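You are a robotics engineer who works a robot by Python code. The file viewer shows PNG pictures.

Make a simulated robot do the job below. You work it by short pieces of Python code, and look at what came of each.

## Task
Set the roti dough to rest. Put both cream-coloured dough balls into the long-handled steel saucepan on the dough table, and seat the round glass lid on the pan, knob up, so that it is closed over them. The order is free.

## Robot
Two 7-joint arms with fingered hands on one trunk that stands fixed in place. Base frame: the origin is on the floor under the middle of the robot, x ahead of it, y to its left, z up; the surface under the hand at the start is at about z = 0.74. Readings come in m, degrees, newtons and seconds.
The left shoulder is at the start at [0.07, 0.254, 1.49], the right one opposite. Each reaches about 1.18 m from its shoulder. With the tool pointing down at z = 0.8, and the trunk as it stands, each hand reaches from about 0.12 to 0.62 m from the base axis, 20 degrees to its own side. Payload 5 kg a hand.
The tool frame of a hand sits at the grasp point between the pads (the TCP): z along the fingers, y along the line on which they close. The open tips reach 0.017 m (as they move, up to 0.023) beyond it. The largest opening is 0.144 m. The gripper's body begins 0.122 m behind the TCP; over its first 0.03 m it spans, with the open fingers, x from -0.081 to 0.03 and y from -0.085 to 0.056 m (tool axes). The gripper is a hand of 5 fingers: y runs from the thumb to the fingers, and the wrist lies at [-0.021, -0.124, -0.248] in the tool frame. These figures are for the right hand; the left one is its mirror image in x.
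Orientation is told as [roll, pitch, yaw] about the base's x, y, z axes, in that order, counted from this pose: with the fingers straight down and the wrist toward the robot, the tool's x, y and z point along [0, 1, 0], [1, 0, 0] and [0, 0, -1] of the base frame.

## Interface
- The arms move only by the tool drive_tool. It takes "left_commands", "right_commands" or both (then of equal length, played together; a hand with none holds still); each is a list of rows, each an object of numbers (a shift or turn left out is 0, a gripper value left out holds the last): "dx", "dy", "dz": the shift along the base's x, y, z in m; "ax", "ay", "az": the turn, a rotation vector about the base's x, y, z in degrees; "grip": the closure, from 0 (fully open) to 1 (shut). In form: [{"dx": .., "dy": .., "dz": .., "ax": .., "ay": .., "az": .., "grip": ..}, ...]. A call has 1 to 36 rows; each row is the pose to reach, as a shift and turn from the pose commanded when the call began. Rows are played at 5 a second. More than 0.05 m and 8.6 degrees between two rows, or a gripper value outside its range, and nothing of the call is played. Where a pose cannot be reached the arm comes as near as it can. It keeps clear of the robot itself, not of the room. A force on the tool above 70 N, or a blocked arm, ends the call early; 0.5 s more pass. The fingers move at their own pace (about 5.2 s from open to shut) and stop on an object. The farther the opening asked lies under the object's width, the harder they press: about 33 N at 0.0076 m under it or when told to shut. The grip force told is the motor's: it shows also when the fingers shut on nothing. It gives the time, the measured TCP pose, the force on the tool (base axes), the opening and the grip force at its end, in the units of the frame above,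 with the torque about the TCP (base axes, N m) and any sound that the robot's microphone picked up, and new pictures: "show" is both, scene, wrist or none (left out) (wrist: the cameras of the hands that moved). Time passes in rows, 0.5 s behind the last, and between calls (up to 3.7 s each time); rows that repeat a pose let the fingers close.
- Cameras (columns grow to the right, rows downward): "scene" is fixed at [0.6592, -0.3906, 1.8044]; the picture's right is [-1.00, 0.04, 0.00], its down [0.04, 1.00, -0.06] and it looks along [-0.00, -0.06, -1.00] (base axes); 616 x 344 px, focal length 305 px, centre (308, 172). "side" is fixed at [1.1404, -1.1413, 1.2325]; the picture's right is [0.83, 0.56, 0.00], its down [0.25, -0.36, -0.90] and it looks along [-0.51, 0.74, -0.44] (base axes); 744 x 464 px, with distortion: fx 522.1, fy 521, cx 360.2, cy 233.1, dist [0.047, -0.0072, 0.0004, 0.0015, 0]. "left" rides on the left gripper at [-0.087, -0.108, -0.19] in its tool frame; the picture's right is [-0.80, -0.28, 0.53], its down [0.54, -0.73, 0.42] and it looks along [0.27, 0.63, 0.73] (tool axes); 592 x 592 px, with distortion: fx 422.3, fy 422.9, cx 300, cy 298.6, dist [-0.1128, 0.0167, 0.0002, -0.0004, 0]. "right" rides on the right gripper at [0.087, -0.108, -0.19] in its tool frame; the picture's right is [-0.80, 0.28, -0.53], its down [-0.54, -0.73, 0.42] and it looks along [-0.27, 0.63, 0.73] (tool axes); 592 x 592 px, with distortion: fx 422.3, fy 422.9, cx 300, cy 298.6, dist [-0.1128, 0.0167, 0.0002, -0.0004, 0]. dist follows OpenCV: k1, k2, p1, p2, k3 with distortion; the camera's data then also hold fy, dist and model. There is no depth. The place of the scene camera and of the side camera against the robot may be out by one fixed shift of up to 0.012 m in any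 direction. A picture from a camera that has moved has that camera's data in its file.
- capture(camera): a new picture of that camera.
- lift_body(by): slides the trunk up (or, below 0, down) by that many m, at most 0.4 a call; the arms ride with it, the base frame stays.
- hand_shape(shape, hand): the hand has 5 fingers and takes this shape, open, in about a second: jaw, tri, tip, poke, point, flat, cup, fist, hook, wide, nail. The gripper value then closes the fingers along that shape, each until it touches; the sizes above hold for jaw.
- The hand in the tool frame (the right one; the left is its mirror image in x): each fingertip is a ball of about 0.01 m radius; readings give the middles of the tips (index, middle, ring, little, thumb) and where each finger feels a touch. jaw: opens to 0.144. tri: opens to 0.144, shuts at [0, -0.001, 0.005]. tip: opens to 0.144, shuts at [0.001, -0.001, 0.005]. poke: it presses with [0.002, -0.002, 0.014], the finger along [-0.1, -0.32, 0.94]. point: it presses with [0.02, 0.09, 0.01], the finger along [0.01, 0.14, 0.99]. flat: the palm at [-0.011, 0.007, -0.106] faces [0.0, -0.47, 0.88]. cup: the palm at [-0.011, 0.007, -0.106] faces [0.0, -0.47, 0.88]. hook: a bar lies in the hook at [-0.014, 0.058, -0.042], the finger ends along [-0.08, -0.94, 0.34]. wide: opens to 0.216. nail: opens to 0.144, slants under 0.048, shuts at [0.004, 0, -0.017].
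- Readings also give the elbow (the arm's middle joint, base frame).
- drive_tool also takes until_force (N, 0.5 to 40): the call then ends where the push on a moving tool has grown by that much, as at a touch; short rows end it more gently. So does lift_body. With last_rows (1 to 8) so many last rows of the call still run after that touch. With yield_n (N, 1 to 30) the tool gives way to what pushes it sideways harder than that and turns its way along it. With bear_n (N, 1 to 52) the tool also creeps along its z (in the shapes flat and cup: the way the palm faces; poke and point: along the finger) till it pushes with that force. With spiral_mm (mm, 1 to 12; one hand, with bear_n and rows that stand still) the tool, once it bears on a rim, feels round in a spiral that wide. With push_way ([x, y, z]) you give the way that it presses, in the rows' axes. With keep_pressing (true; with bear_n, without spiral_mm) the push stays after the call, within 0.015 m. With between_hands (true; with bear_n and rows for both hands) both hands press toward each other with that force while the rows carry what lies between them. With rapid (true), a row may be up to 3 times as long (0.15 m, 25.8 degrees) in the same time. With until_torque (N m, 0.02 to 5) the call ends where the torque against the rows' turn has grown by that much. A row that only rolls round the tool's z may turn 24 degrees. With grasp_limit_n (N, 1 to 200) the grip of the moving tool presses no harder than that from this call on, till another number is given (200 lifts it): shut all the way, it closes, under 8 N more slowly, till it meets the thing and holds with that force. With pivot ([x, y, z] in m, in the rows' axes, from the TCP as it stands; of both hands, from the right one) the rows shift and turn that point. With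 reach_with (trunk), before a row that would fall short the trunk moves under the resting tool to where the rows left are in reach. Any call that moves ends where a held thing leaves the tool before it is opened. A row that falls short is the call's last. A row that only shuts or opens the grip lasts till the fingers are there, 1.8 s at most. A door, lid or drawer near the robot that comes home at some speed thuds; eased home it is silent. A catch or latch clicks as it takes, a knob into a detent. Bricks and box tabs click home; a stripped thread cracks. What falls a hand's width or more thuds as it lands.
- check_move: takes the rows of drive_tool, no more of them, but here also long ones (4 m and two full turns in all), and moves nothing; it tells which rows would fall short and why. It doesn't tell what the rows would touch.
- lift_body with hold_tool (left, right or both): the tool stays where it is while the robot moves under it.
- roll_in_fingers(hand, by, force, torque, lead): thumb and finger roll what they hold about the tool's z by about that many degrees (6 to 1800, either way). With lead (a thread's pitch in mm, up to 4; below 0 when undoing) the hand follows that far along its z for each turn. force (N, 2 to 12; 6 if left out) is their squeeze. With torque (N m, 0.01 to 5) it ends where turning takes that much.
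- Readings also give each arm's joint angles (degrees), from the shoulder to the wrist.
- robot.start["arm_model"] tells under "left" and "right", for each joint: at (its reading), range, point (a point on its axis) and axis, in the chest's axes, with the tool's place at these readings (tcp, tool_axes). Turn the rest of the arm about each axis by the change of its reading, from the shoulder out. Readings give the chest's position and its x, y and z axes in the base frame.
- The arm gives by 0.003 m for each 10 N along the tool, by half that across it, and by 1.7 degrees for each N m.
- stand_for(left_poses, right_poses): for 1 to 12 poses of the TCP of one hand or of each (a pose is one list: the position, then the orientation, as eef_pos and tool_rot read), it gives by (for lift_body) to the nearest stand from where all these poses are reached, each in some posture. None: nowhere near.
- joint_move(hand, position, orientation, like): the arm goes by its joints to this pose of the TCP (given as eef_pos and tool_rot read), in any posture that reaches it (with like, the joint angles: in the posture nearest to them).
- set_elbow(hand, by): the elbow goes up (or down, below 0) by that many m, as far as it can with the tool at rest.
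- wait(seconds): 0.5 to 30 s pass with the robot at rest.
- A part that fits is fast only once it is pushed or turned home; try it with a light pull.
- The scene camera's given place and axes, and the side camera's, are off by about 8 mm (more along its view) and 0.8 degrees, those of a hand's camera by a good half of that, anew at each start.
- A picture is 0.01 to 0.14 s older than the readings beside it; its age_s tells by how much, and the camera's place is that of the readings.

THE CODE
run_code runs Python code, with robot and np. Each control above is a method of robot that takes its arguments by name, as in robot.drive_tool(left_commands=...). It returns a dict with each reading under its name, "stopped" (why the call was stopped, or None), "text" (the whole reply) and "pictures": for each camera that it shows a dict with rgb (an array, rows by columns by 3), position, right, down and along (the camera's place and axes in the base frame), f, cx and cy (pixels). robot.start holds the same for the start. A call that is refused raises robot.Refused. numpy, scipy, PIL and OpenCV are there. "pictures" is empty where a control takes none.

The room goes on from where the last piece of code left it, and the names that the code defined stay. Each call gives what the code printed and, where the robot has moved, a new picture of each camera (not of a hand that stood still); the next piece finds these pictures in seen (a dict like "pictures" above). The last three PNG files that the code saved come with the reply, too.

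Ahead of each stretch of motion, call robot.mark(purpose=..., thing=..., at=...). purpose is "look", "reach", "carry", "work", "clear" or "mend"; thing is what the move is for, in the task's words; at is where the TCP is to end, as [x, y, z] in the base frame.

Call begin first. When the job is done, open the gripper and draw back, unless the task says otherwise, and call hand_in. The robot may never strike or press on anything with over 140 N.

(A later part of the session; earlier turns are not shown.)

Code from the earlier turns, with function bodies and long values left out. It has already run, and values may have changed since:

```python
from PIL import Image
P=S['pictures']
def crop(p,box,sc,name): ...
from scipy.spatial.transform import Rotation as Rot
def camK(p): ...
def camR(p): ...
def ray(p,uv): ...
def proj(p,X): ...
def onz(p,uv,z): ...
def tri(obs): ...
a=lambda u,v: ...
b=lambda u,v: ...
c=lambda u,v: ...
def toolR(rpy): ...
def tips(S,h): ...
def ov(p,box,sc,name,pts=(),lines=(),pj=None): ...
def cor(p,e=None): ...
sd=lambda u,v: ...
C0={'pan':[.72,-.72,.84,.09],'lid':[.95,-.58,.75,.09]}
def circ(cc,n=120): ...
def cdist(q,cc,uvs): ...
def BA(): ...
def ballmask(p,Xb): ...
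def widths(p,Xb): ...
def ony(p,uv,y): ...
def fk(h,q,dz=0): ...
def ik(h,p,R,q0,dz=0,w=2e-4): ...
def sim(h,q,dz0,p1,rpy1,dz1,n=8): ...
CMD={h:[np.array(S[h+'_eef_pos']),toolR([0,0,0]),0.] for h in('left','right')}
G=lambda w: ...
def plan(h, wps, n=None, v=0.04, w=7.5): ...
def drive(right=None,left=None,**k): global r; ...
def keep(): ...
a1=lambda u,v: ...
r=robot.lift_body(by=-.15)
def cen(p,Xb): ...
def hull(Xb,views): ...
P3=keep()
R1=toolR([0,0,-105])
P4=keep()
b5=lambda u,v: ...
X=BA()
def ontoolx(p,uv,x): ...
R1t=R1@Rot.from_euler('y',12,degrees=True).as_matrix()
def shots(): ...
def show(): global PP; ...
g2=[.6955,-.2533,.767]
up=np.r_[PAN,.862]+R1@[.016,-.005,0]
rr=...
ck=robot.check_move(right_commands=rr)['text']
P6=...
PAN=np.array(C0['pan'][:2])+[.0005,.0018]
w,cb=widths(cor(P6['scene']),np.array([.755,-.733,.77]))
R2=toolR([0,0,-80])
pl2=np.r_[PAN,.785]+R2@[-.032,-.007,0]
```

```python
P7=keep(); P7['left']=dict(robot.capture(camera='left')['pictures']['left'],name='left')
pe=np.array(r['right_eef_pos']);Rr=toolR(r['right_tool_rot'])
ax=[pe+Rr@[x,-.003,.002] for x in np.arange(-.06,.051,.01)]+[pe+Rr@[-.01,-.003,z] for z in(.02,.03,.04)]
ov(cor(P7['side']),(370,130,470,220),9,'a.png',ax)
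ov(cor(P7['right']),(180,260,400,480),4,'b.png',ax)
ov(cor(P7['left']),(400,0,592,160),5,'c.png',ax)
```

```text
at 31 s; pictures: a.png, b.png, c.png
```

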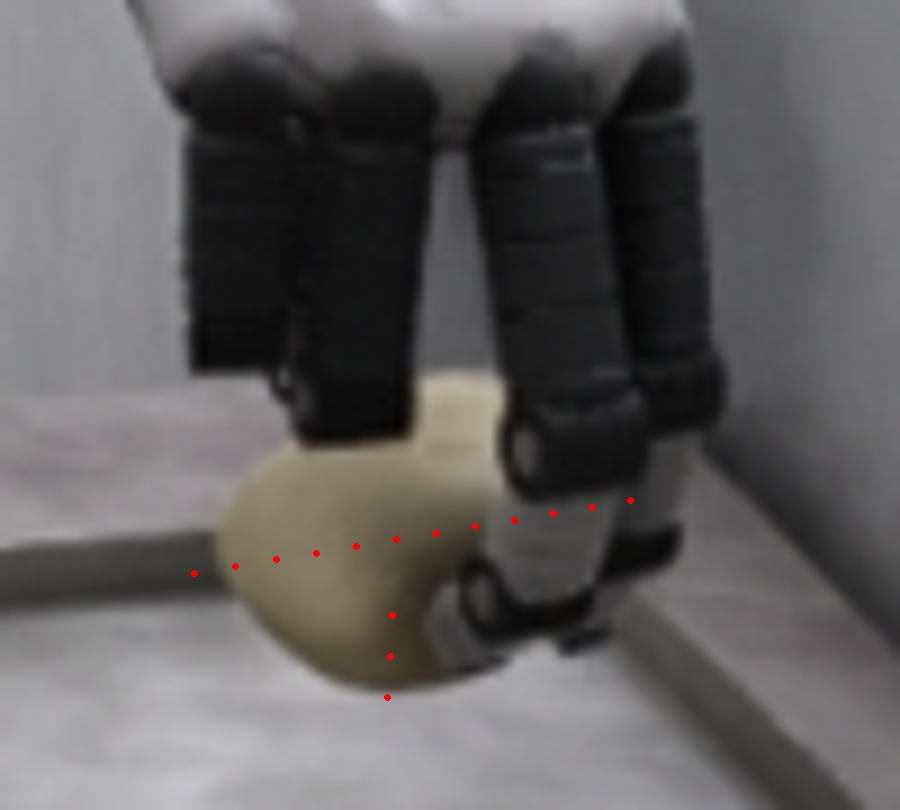

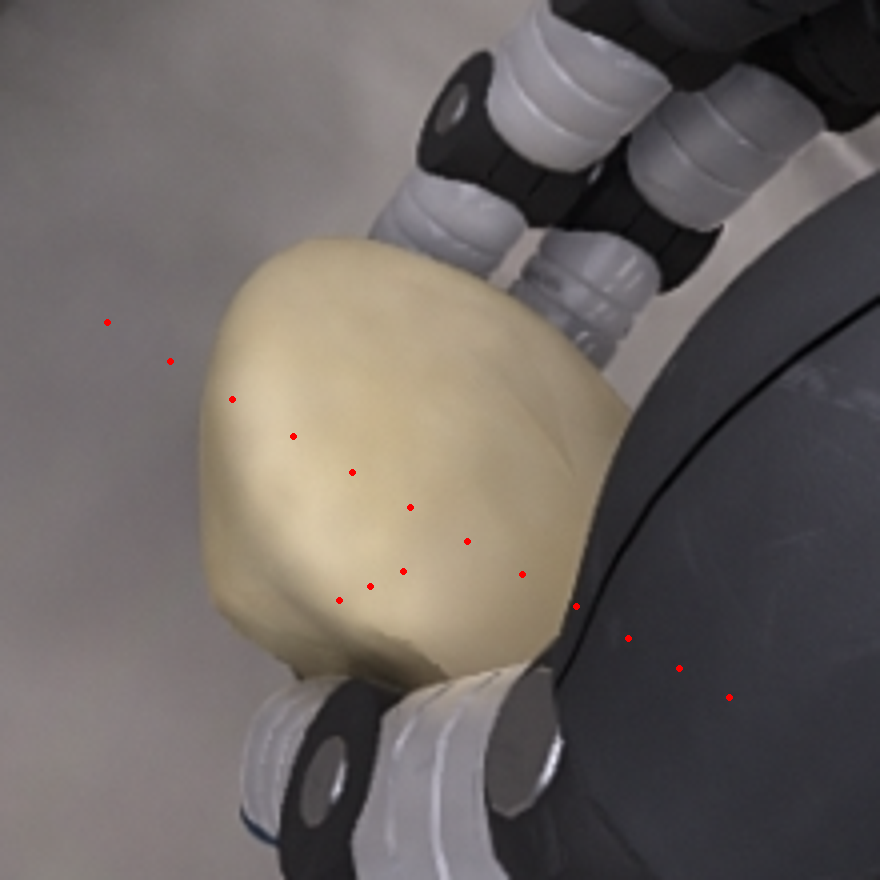

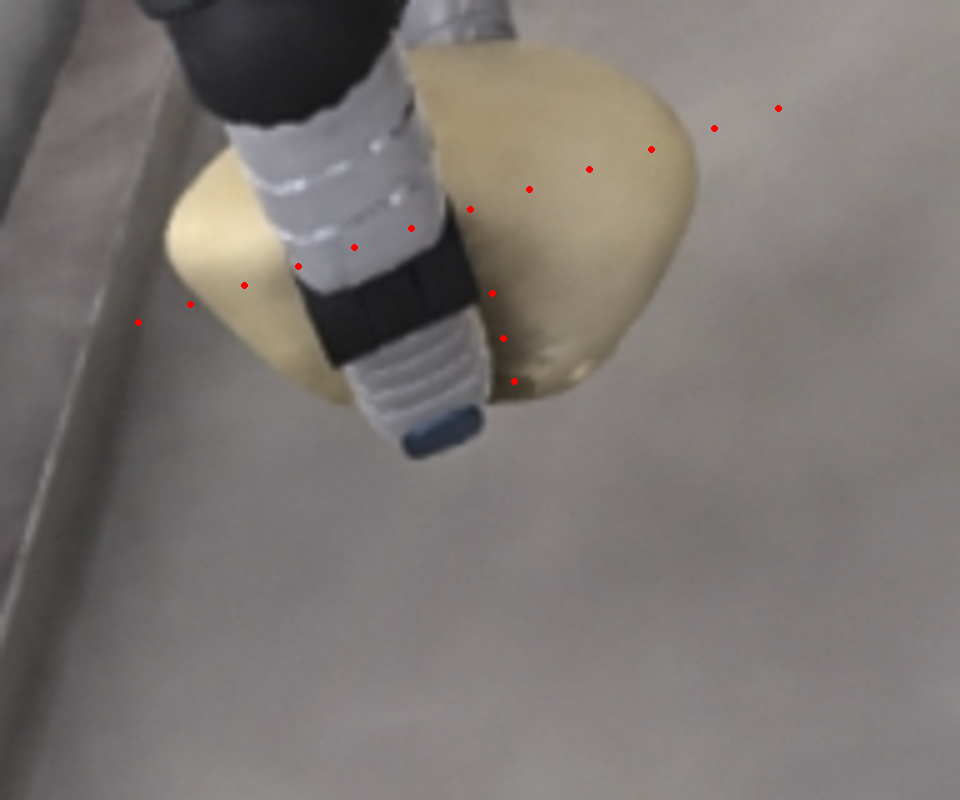

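```python
R2=toolR([0,0,-75]); R2t=R2@Rot.from_euler('y',-10,degrees=True).as_matrix()
pl2=np.r_[PAN,.790]+R2@[-.027,-.008,0]
ab=np.r_[PAN,.872]+R2@[-.024,-.008,0]
mid=np.r_[PAN,.825]+R2@[-.025,-.008,0]
robot.mark(purpose='carry',thing='second dough ball',at=pl2.tolist())
rr=plan('right',[([.694,-.48,.888],[0,0,-52],None),([.695,-.68,.89],[-6,0,-72],None),(ab,R2t,None),(mid,R2t,None)],v=.03)
ck=robot.check_move(right_commands=rr)['text']; print(len(rr),ck,ab)
for x in rr[-8:]: print((CMD['right'][0]+[x['dx'],x['dy'],x['dz']]).round(3),round(x['az']))
```

```text
22 every row is in reach
right fingertips at the last pose, as now bent (base frame): [[0.715, -0.762, 0.817], [0.692, -0.77, 0.822], [0.672, -0.728, 0.911], [0.657, -0.73, 0.923], [0.683, -0.691, 0.82]] [ 0.6949 -0.7306  0.872 ]
[ 0.695 -0.637  0.89 ] -36
[ 0.695 -0.665  0.89 ] -39
[ 0.695 -0.695  0.888] -41
[ 0.695 -0.726  0.878] -43
[ 0.695 -0.731  0.864] -43
[ 0.694 -0.731  0.847] -43
[ 0.694 -0.731  0.833] -43
[ 0.694 -0.731  0.825] -43
at 31 s; pictures: scene, side
```

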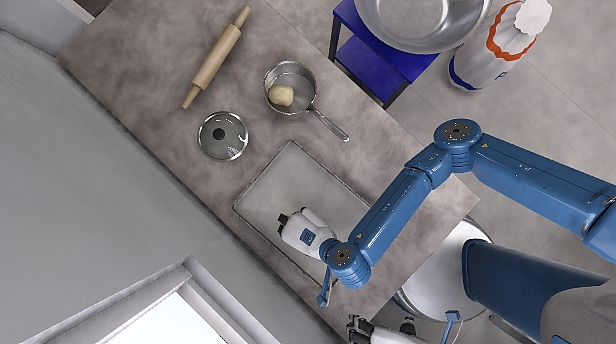

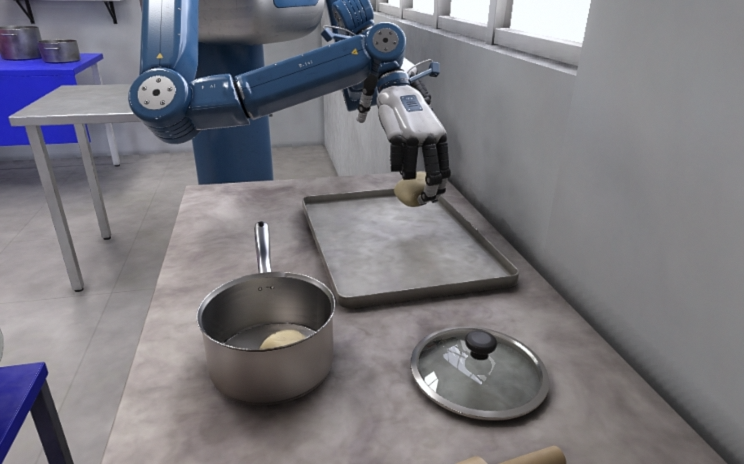

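```python
drive(rr)
if not r['stopped']:
    drive(plan('right',[(pl2,R2t,None)],v=.01),until_force=4)
show()
```

```text
stopped: None
clock: 36.3
right_eef_pos: [0.6934, -0.7302, 0.8256]
right_tool_rot: [-10.0, 0.0, -75.1]
right_wrist_force: [0.0, -0.3, -0.7]
right_moment: [0.0, -0.02, -0.02]
right_width: 0.0523
right_grip_force: 0.5
right_shape: tri
right_fingertips: [[0.0131, 0.0358, 0.006], [-0.0118, 0.0356, 0.0061], [-0.0351, -0.0091, -0.0811], [-0.0509, -0.0104, -0.0894], [-0.0005, -0.0418, 0.0046]]
right_joint angles: [27.7, 48.9, -21.0, 76.7, 13.8, -93.2, 72.8]
right_elbow: [0.2474, -0.5993, 1.0765]
right joints allow a turn about the tool's z of: [70.0, -140.0]
trunk travel left (down, up): [-0.439, 0.501]
chest position: [0.0061, -0.0033, 1.3403]
chest axes: [[1.0, 0.0, -0.0041], [0.0, 1.0, 0.0026], [0.0041, -0.0026, 1.0]]
stopped: None
clock: 38.2
right_eef_pos: [0.6942, -0.731, 0.7912]
right_tool_rot: [-10.1, 0.0, -75.1]
right_wrist_force: [-0.5, -0.5, 0.6]
right_moment: [0.0, 0.02, -0.01]
right_width: 0.0521
right_grip_force: 0.7
right_shape: tri
right_fingertips: [[0.0131, 0.0358, 0.006], [-0.0118, 0.0356, 0.0061], [-0.0351, -0.0091, -0.0811], [-0.0509, -0.0104, -0.0894], [-0.0005, -0.0418, 0.0046]]
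right_joint angles: [26.9, 47.3, -21.5, 73.6, 12.6, -89.9, 73.4]
right_elbow: [0.2462, -0.5875, 1.0634]
right joints allow a turn about the tool's z of: [70.0, -130.0]
trunk travel left (down, up): [-0.439, 0.501]
chest position: [0.0059, -0.0032, 1.3403]
chest axes: [[1.0, 0.0, -0.0039], [0.0, 1.0, 0.0025], [0.0039, -0.0025, 1.0]]
at 38 s; pictures: scene, right, side, a.png, b.png
```

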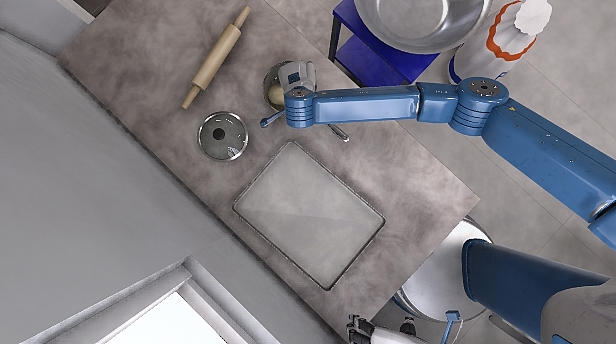

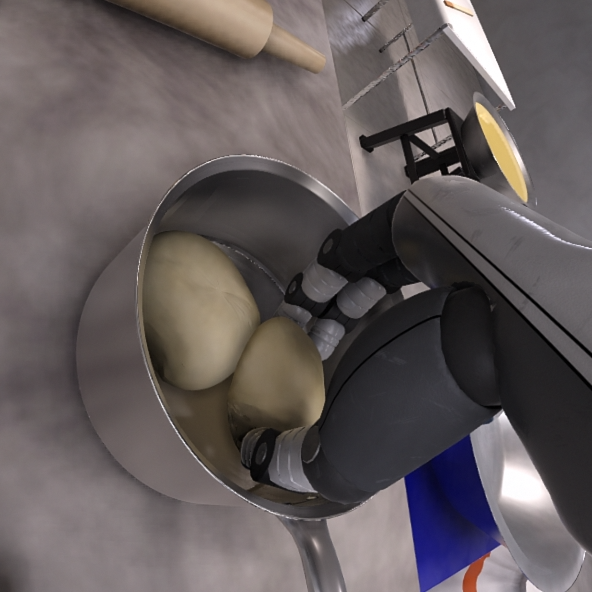

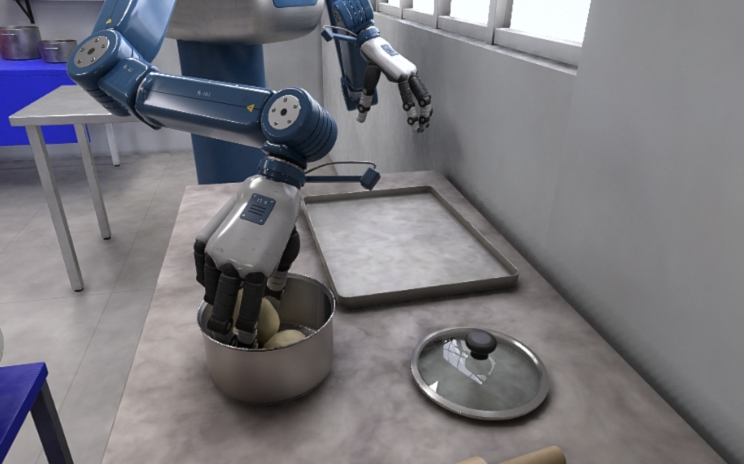

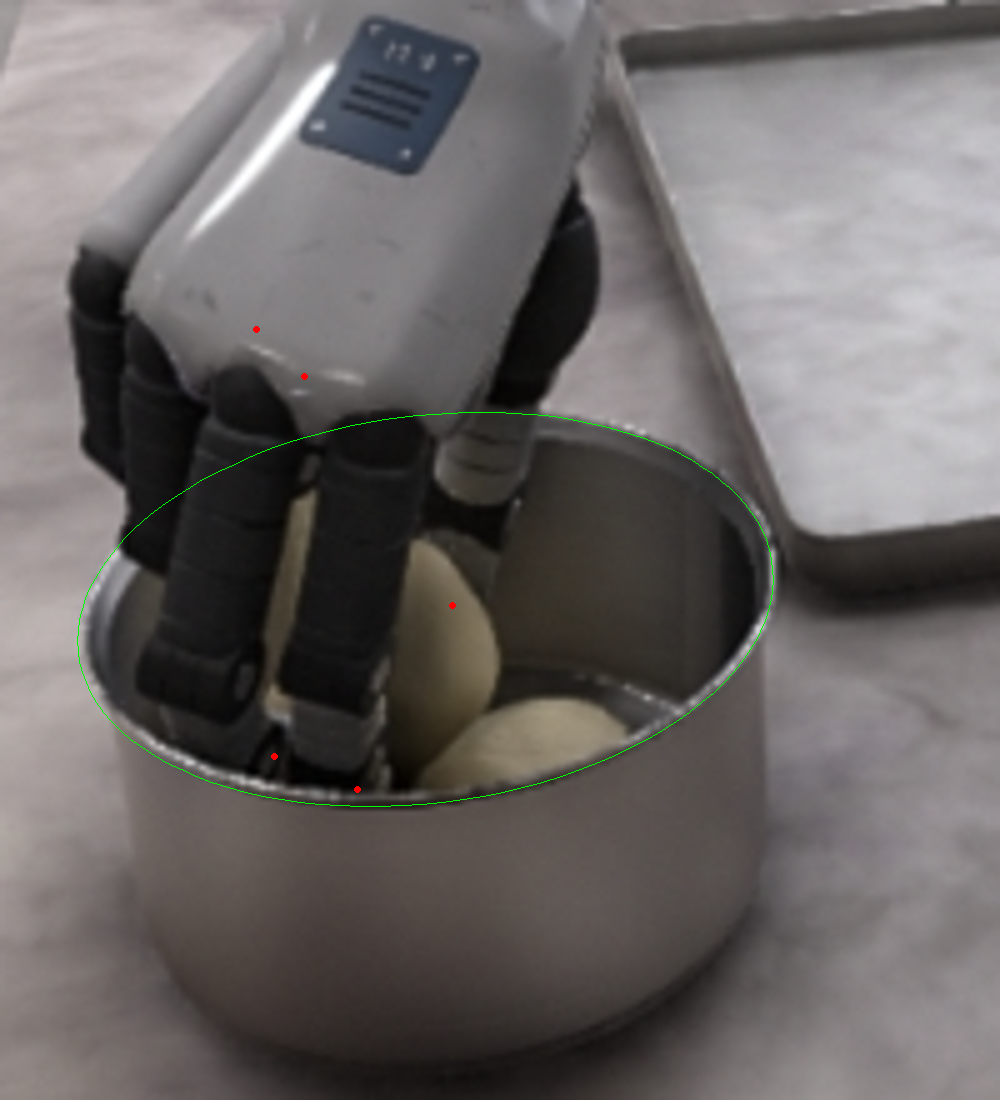

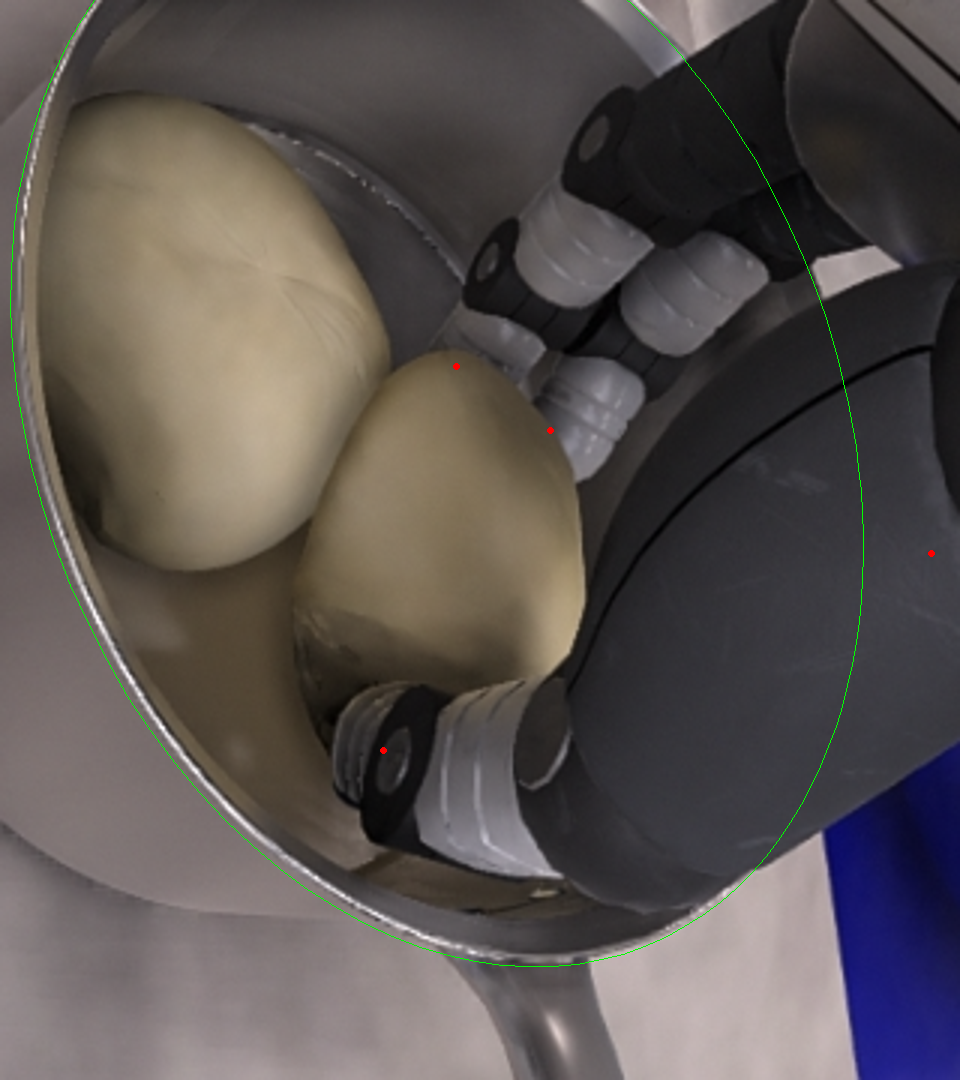

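```python
pe=np.array(r['right_eef_pos']);Rr=toolR(r['right_tool_rot'])
def onplane(p,uv,p0,n):
    o,d=ray(cor(p),uv); return o+d*((p0-o)@n)/(d@n)
for uv in[(300,495),(420,540),(470,590),(499,660),(460,730)]:
    print(uv,[ (R2.T@(onplane(PP['side'],(180+uv[0]/5,190+uv[1]/5),pe+Rr@[0,y,0],Rr[:,1])-np.r_[PAN,0])).round(3) for y in(0,-.012)])
im=Image.fromarray((255*(PP['side']['rgb']/255.)**.6).astype(np.uint8)).crop((185,250,345,370)).resize((1280,960),Image.BICUBIC); im.save('a.png')
crop(PP['scene'],(250,45,350,135),9,'b.png')
```

```text
(300, 495) [array([-0.045, -0.008, -0.846]), array([-0.053, -0.02 , -0.837])]
(420, 540) [array([-0.009, -0.008, -0.839]), array([-0.017, -0.02 , -0.83 ])]
(470, 590) [array([ 0.004, -0.008, -0.826]), array([-0.003, -0.02 , -0.817])]
(499, 660) [array([ 0.012, -0.008, -0.806]), array([ 0.005, -0.02 , -0.796])]
(460, 730) [array([-0.002, -0.008, -0.779]), array([-0.009, -0.02 , -0.768])]
at 38 s; pictures: a.png, b.png
```

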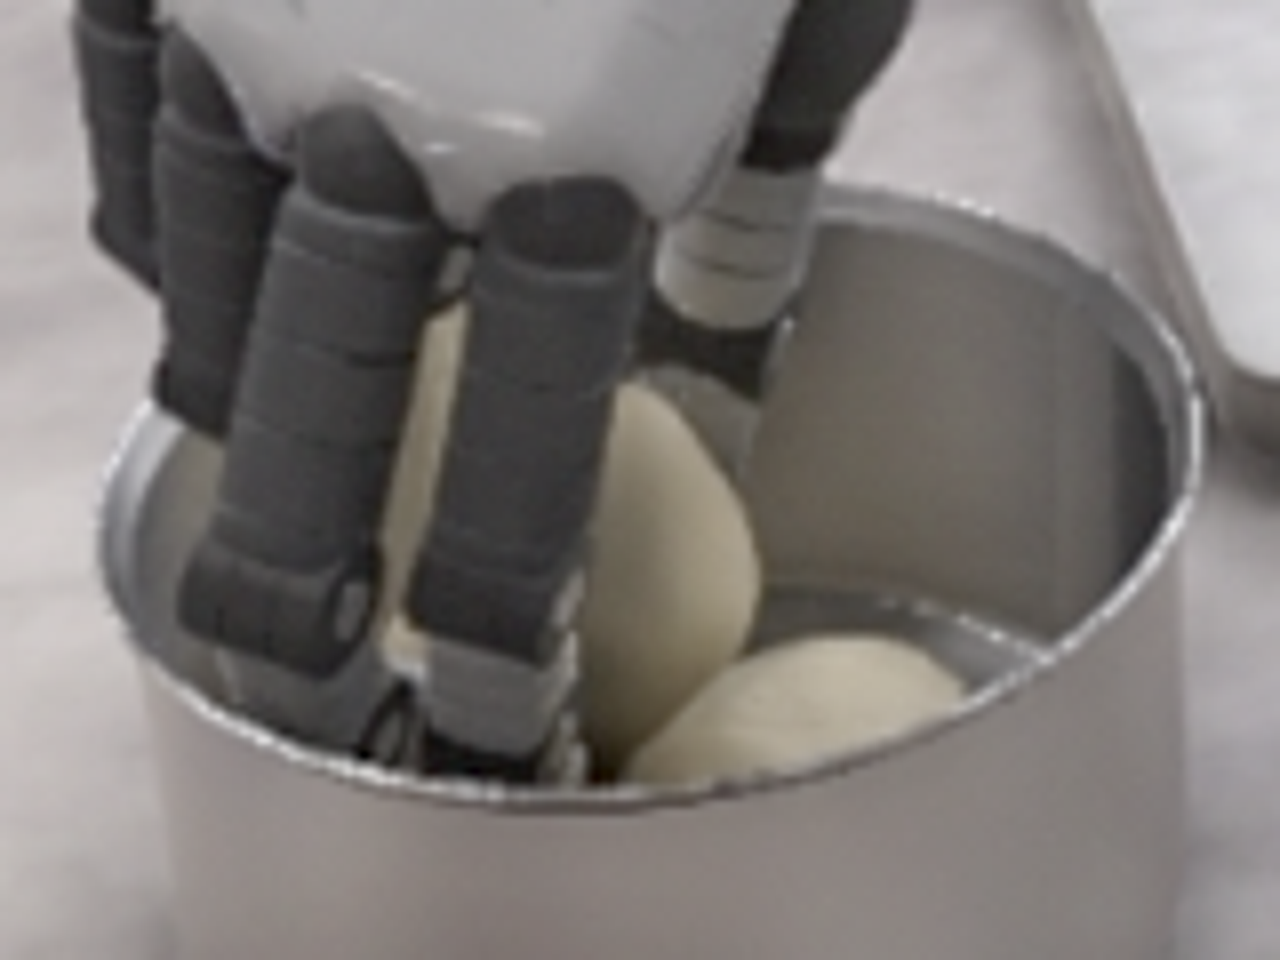

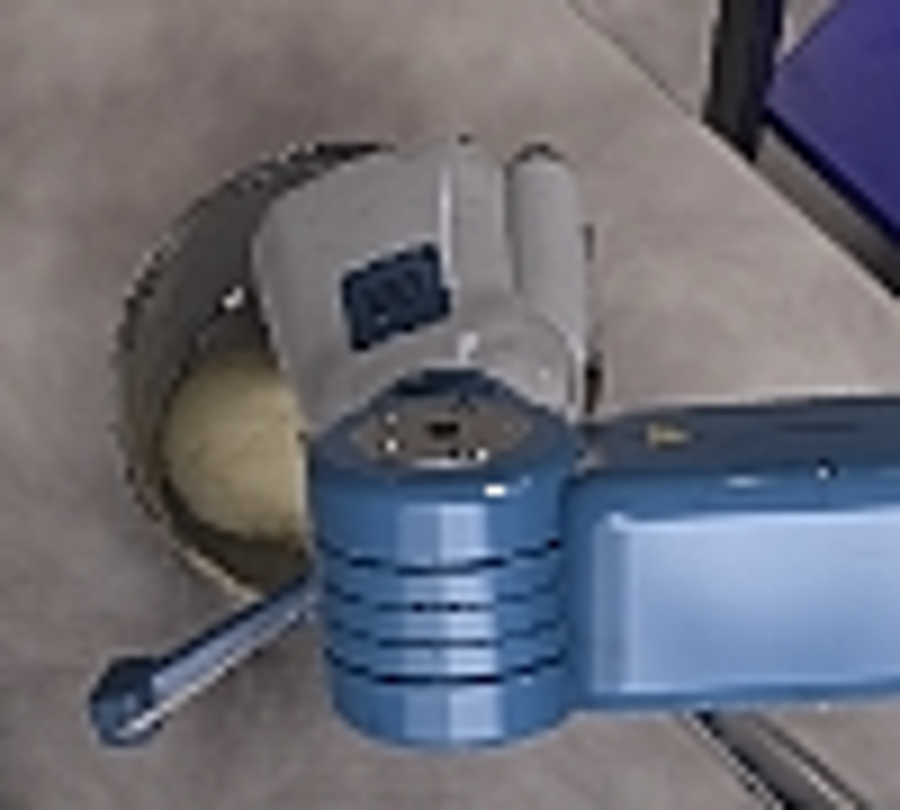

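```python
pl2=np.r_[PAN,.774]+R2@[-.021,-.008,0]
robot.mark(purpose='carry',thing='second dough ball',at=pl2.tolist())
drive(plan('right',[(np.r_[PAN,.785]+R2@[-.022,-.008,0],R2t,None),(pl2,R2t,None)],v=.005),until_force=6)
show()
```

```text
stopped: None
clock: 39.6
right_eef_pos: [0.6995, -0.729, 0.7762]
right_tool_rot: [-10.1, 0.1, -75.1]
right_wrist_force: [-1.1, 0.6, 4.8]
right_moment: [-0.03, 0.05, -0.04]
right_width: 0.0524
right_grip_force: 1.3
right_shape: tri
right_fingertips: [[0.0127, 0.035, 0.0059], [-0.0127, 0.0368, 0.006], [-0.0351, -0.0091, -0.0811], [-0.0509, -0.0104, -0.0894], [-0.0005, -0.0418, 0.0046]]
right_joint angles: [27.6, 46.0, -22.1, 71.2, 11.7, -88.5, 73.6]
right_elbow: [0.2518, -0.5819, 1.0602]
right joints allow a turn about the tool's z of: [60.0, -130.0]
trunk travel left (down, up): [-0.439, 0.501]
chest position: [0.0057, -0.0028, 1.3411]
chest axes: [[1.0, 0.0001, -0.0036], [-0.0001, 1.0, 0.0021], [0.0036, -0.0021, 1.0]]
at 40 s; pictures: scene, right, side, a.png, b.png
```

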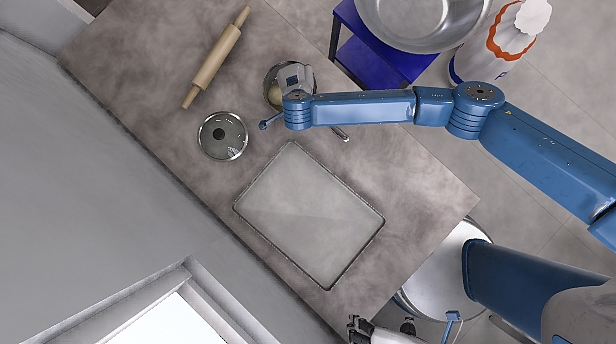

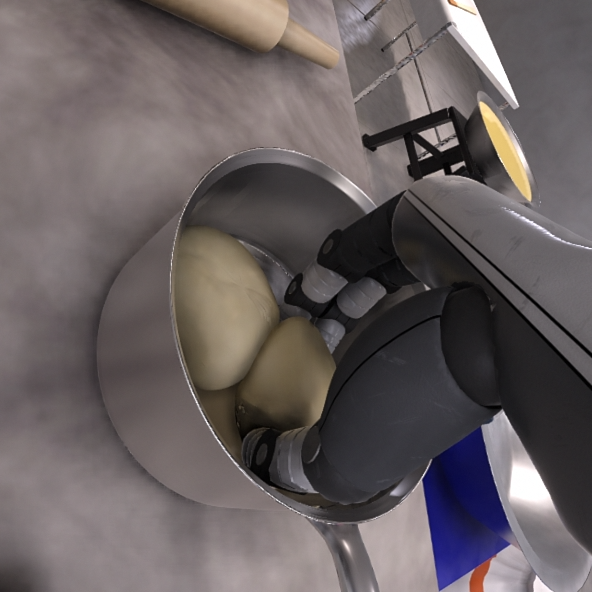

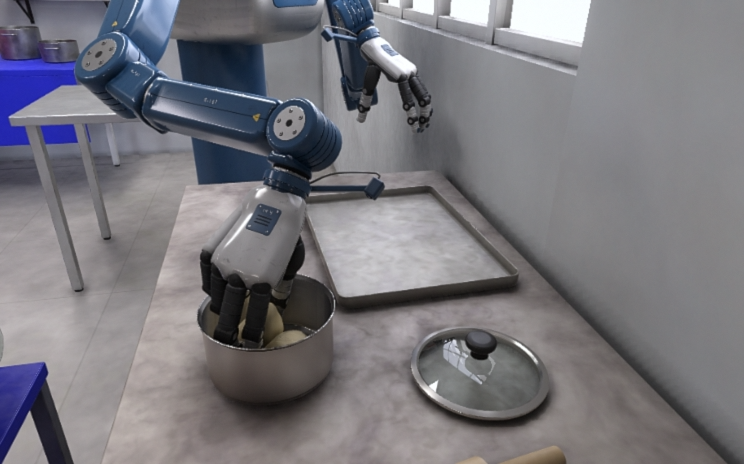

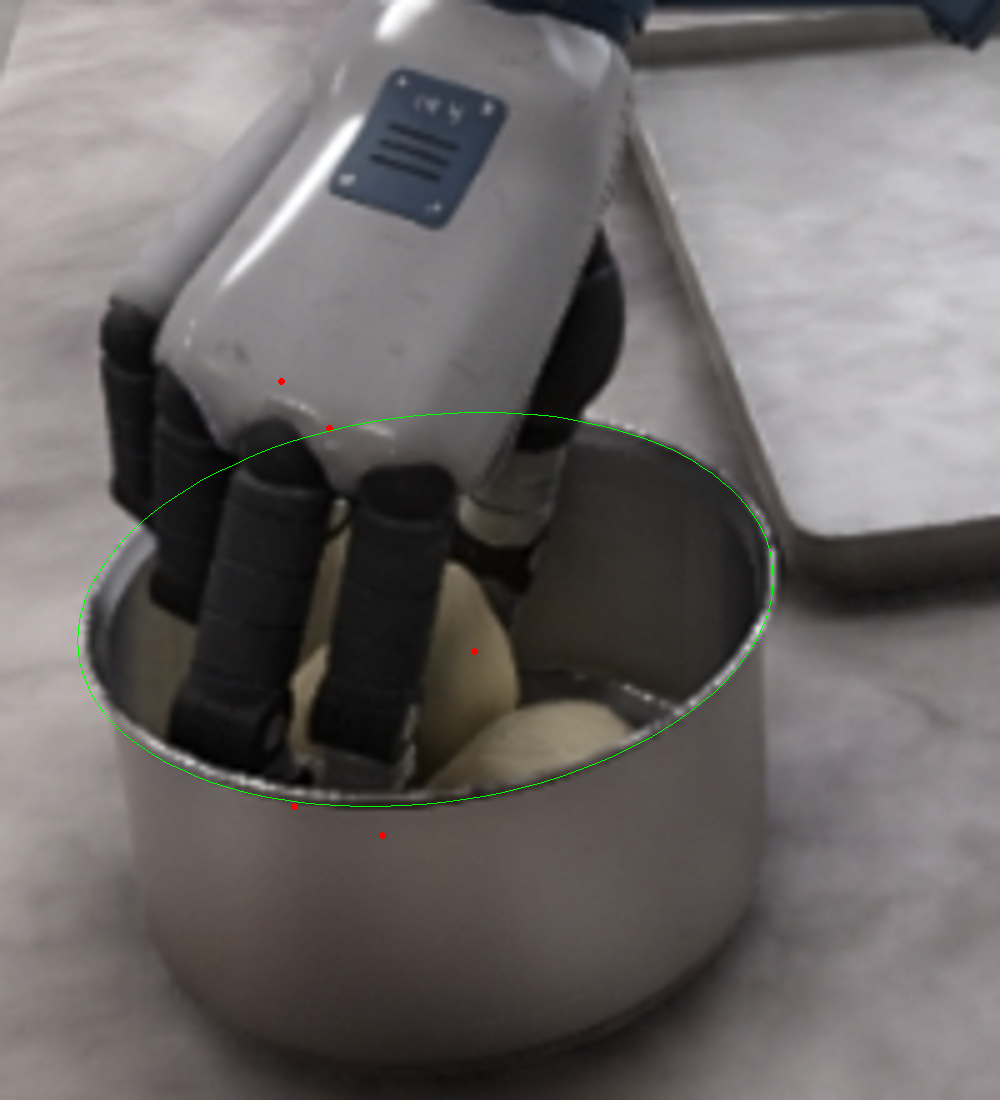

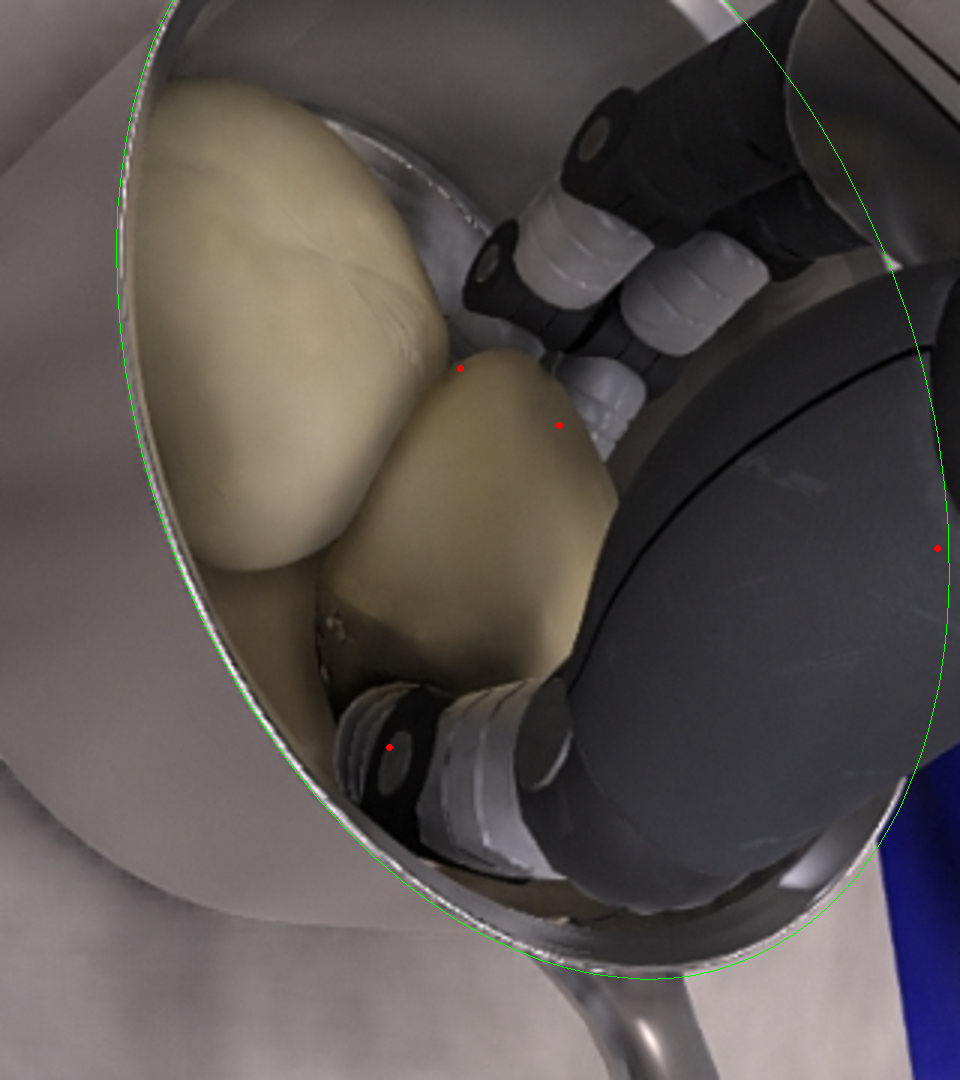

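```python
W=lambda x,y,z:np.r_[PAN,z]+R2@[x,y,0]
up=W(.006,-.004,.88)
robot.mark(purpose='clear',thing='second dough ball',at=up.tolist())
d=R2@[.003,0,0]
drive([dict(dx=d[0]*s,dy=d[1]*s,grip=G(.058+.012*s)) for s in(.5,1,1)])
drive(plan('right',[(W(-.009,-.009,.796),R2t,G(.072)),(W(-.003,-.007,.816),R2t,G(.086)),(up,R2t,G(.09))],v=.014))
show()
```

```text
stopped: None
clock: 40.7
right_eef_pos: [0.7008, -0.7286, 0.7735]
right_tool_rot: [-10.3, 0.0, -75.1]
right_wrist_force: [0.5, -0.6, -1.5]
right_moment: [-0.04, 0.03, 0.08]
right_width: 0.0675
right_grip_force: 0.0
right_shape: tri
right_fingertips: [[0.0127, 0.0455, 0.006], [-0.0117, 0.0433, 0.0056], [-0.0351, -0.01, -0.0791], [-0.0519, -0.0112, -0.0883], [0.0, -0.0445, 0.0046]]
right_touch: [-, [-0.017, 0.0856, -0.0474], -, -, [0.0021, -0.0709, -0.0549]]
right_joint angles: [27.8, 45.7, -22.3, 70.7, 11.3, -88.2, 73.5]
right_elbow: [0.254, -0.5808, 1.0553]
right joints allow a turn about the tool's z of: [60.0, -130.0]
trunk travel left (down, up): [-0.439, 0.501]
chest position: [0.0058, -0.0035, 1.3417]
chest axes: [[1.0, 0.0, -0.0042], [0.0, 1.0, 0.0027], [0.0042, -0.0027, 1.0]]
stopped: None
clock: 43.2
right_eef_pos: [0.7264, -0.7282, 0.8813]
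right_tool_rot: [-10.2, 0.0, -75.1]
right_wrist_force: [0.6, -0.1, 0.9]
right_moment: [-0.01, -0.05, -0.02]
right_width: 0.0892
right_grip_force: 0.0
right_shape: tri
right_fingertips: [[0.0134, 0.0544, 0.0056], [-0.0118, 0.0546, 0.0066], [-0.0351, -0.01, -0.0791], [-0.0519, -0.0112, -0.0883], [0.0001, -0.0558, 0.0037]]
right_joint angles: [34.4, 47.9, -21.7, 75.1, 13.2, -97.0, 69.2]
right_elbow: [0.282, -0.5907, 1.0926]
right joints allow a turn about the tool's z of: [70.0, -130.0]
trunk travel left (down, up): [-0.439, 0.501]
chest position: [0.0063, -0.003, 1.3409]
chest axes: [[1.0, 0.0, -0.0042], [0.0, 1.0, 0.0026], [0.0042, -0.0026, 1.0]]
at 43 s; pictures: scene, right, side, a.png, b.png
```

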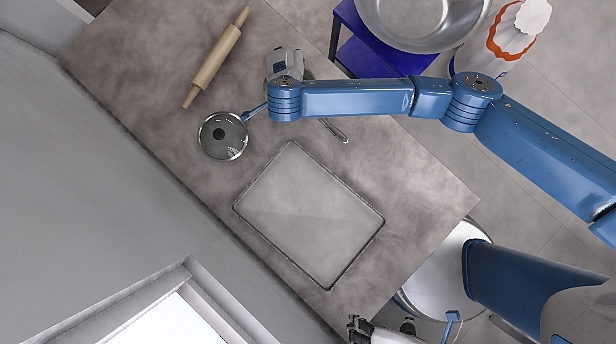

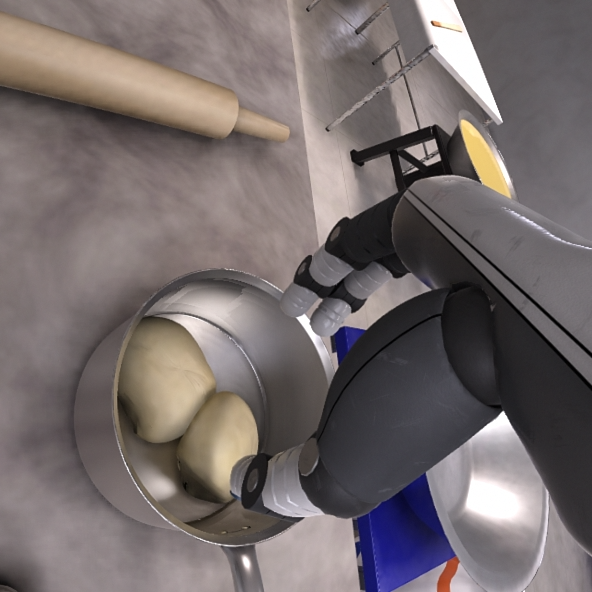

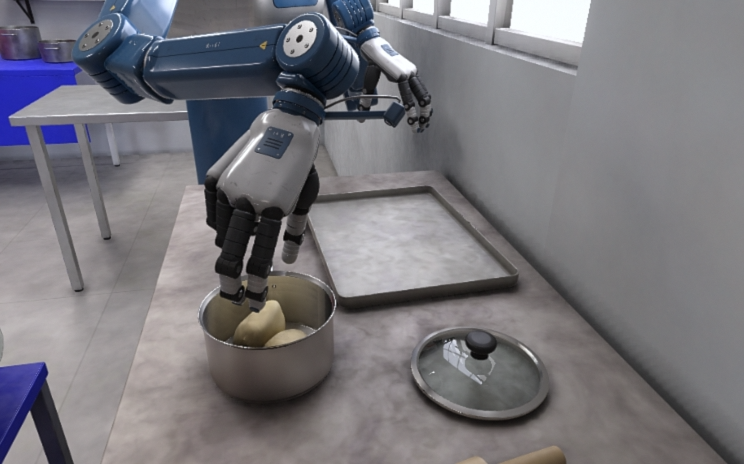

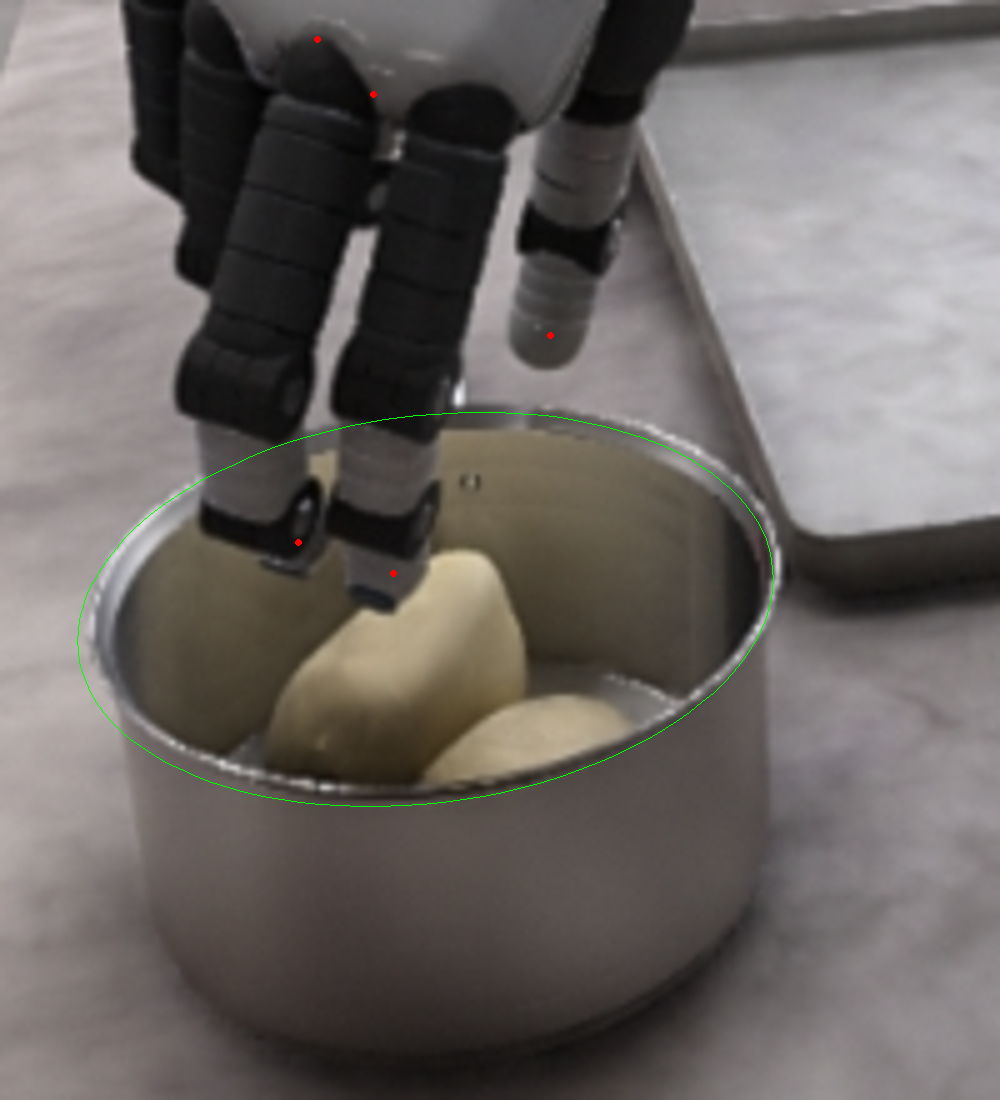

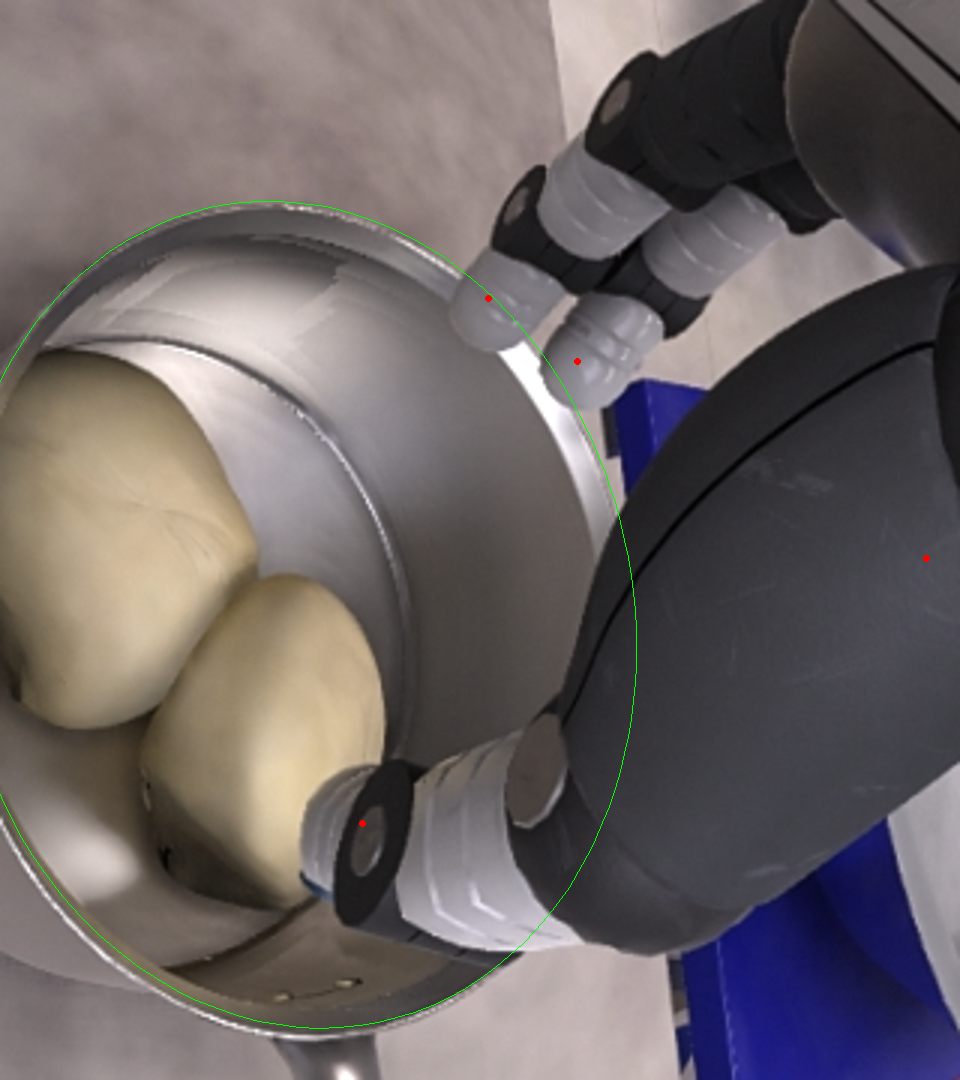

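```python
P8=PP
for z in(.81,.82,.83,.84):
    Xt=onz(cor(P8['side']),(180+465/5,190+550/5),z); print(z,Xt,(proj(cor(P8['right']),Xt)[0]-[130,200])*3)
kx,ky=.9632,-.5939
Ls=[circ([kx,ky,z,rad]) for z,rad in[(.791,.0195),(.772,.012)]]
ov(cor(P['side']),(450,315,510,375),14,'a.png',[[kx,ky,.797]],Ls)
ov(cor(P4['right']),(185,40,255,110),12,'b.png',[[kx,ky,.797]],Ls)
ov(cor(P3['right']),(160,0,340,130),6,'c.png',[[kx,ky,.797]],Ls+[circ(C0['lid'])])
q=np.array(r['right_joint angles'])
for yaw in(-30,-40,-50):
    q1=sim('right',q,-.15,[kx,ky,.79],[0,0,yaw],-.15,4)
    sim('right',q1,-.15,[.72,-.73,.92],[0,0,yaw],-.15,4)
```

```text
0.81 [ 0.6906 -0.6924  0.81  ] [281.1322 826.356 ]
0.82 [ 0.7015 -0.7032  0.82  ] [302.8676 751.1156]
0.83 [ 0.7123 -0.714   0.83  ] [325.2954 673.7083]
0.84 [ 0.7231 -0.7247  0.84  ] [348.3806 594.271 ]
right [0.9632, -0.5939, 0.79] [0, 0, -30] -0.15 err 0.001 [ 54.  28. -29.  34.  23. -49.  28.] elbow [ 0.43 -0.46  1.12]
right [0.72, -0.73, 0.92] [0, 0, -30] -0.15 err 0.000 [ 18.  63. -12.  86.  43. -64.  36.] elbow [ 0.17 -0.67  1.14]
right [0.9632, -0.5939, 0.79] [0, 0, -40] -0.15 err 0.001 [ 55.  27. -30.  33.  16. -53.  41.] elbow [ 0.44 -0.45  1.12]
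right [0.72, -0.73, 0.92] [0, 0, -40] -0.15 err 0.001 [ 19.  61. -13.  87.  36. -70.  46.] elbow [ 0.18 -0.66  1.13]
right [0.9632, -0.5939, 0.79] [0, 0, -50] -0.15 err 0.001 [ 57.  25. -31.  29.  10. -56.  53.] elbow [ 0.45 -0.43  1.13]
right [0.72, -0.73, 0.92] [0, 0, -50] -0.15 err 0.001 [ 22.  59. -13.  87.  30. -77.  56.] elbow [ 0.19 -0.65  1.12]
at 43 s; pictures: a.png, b.png, c.png
```

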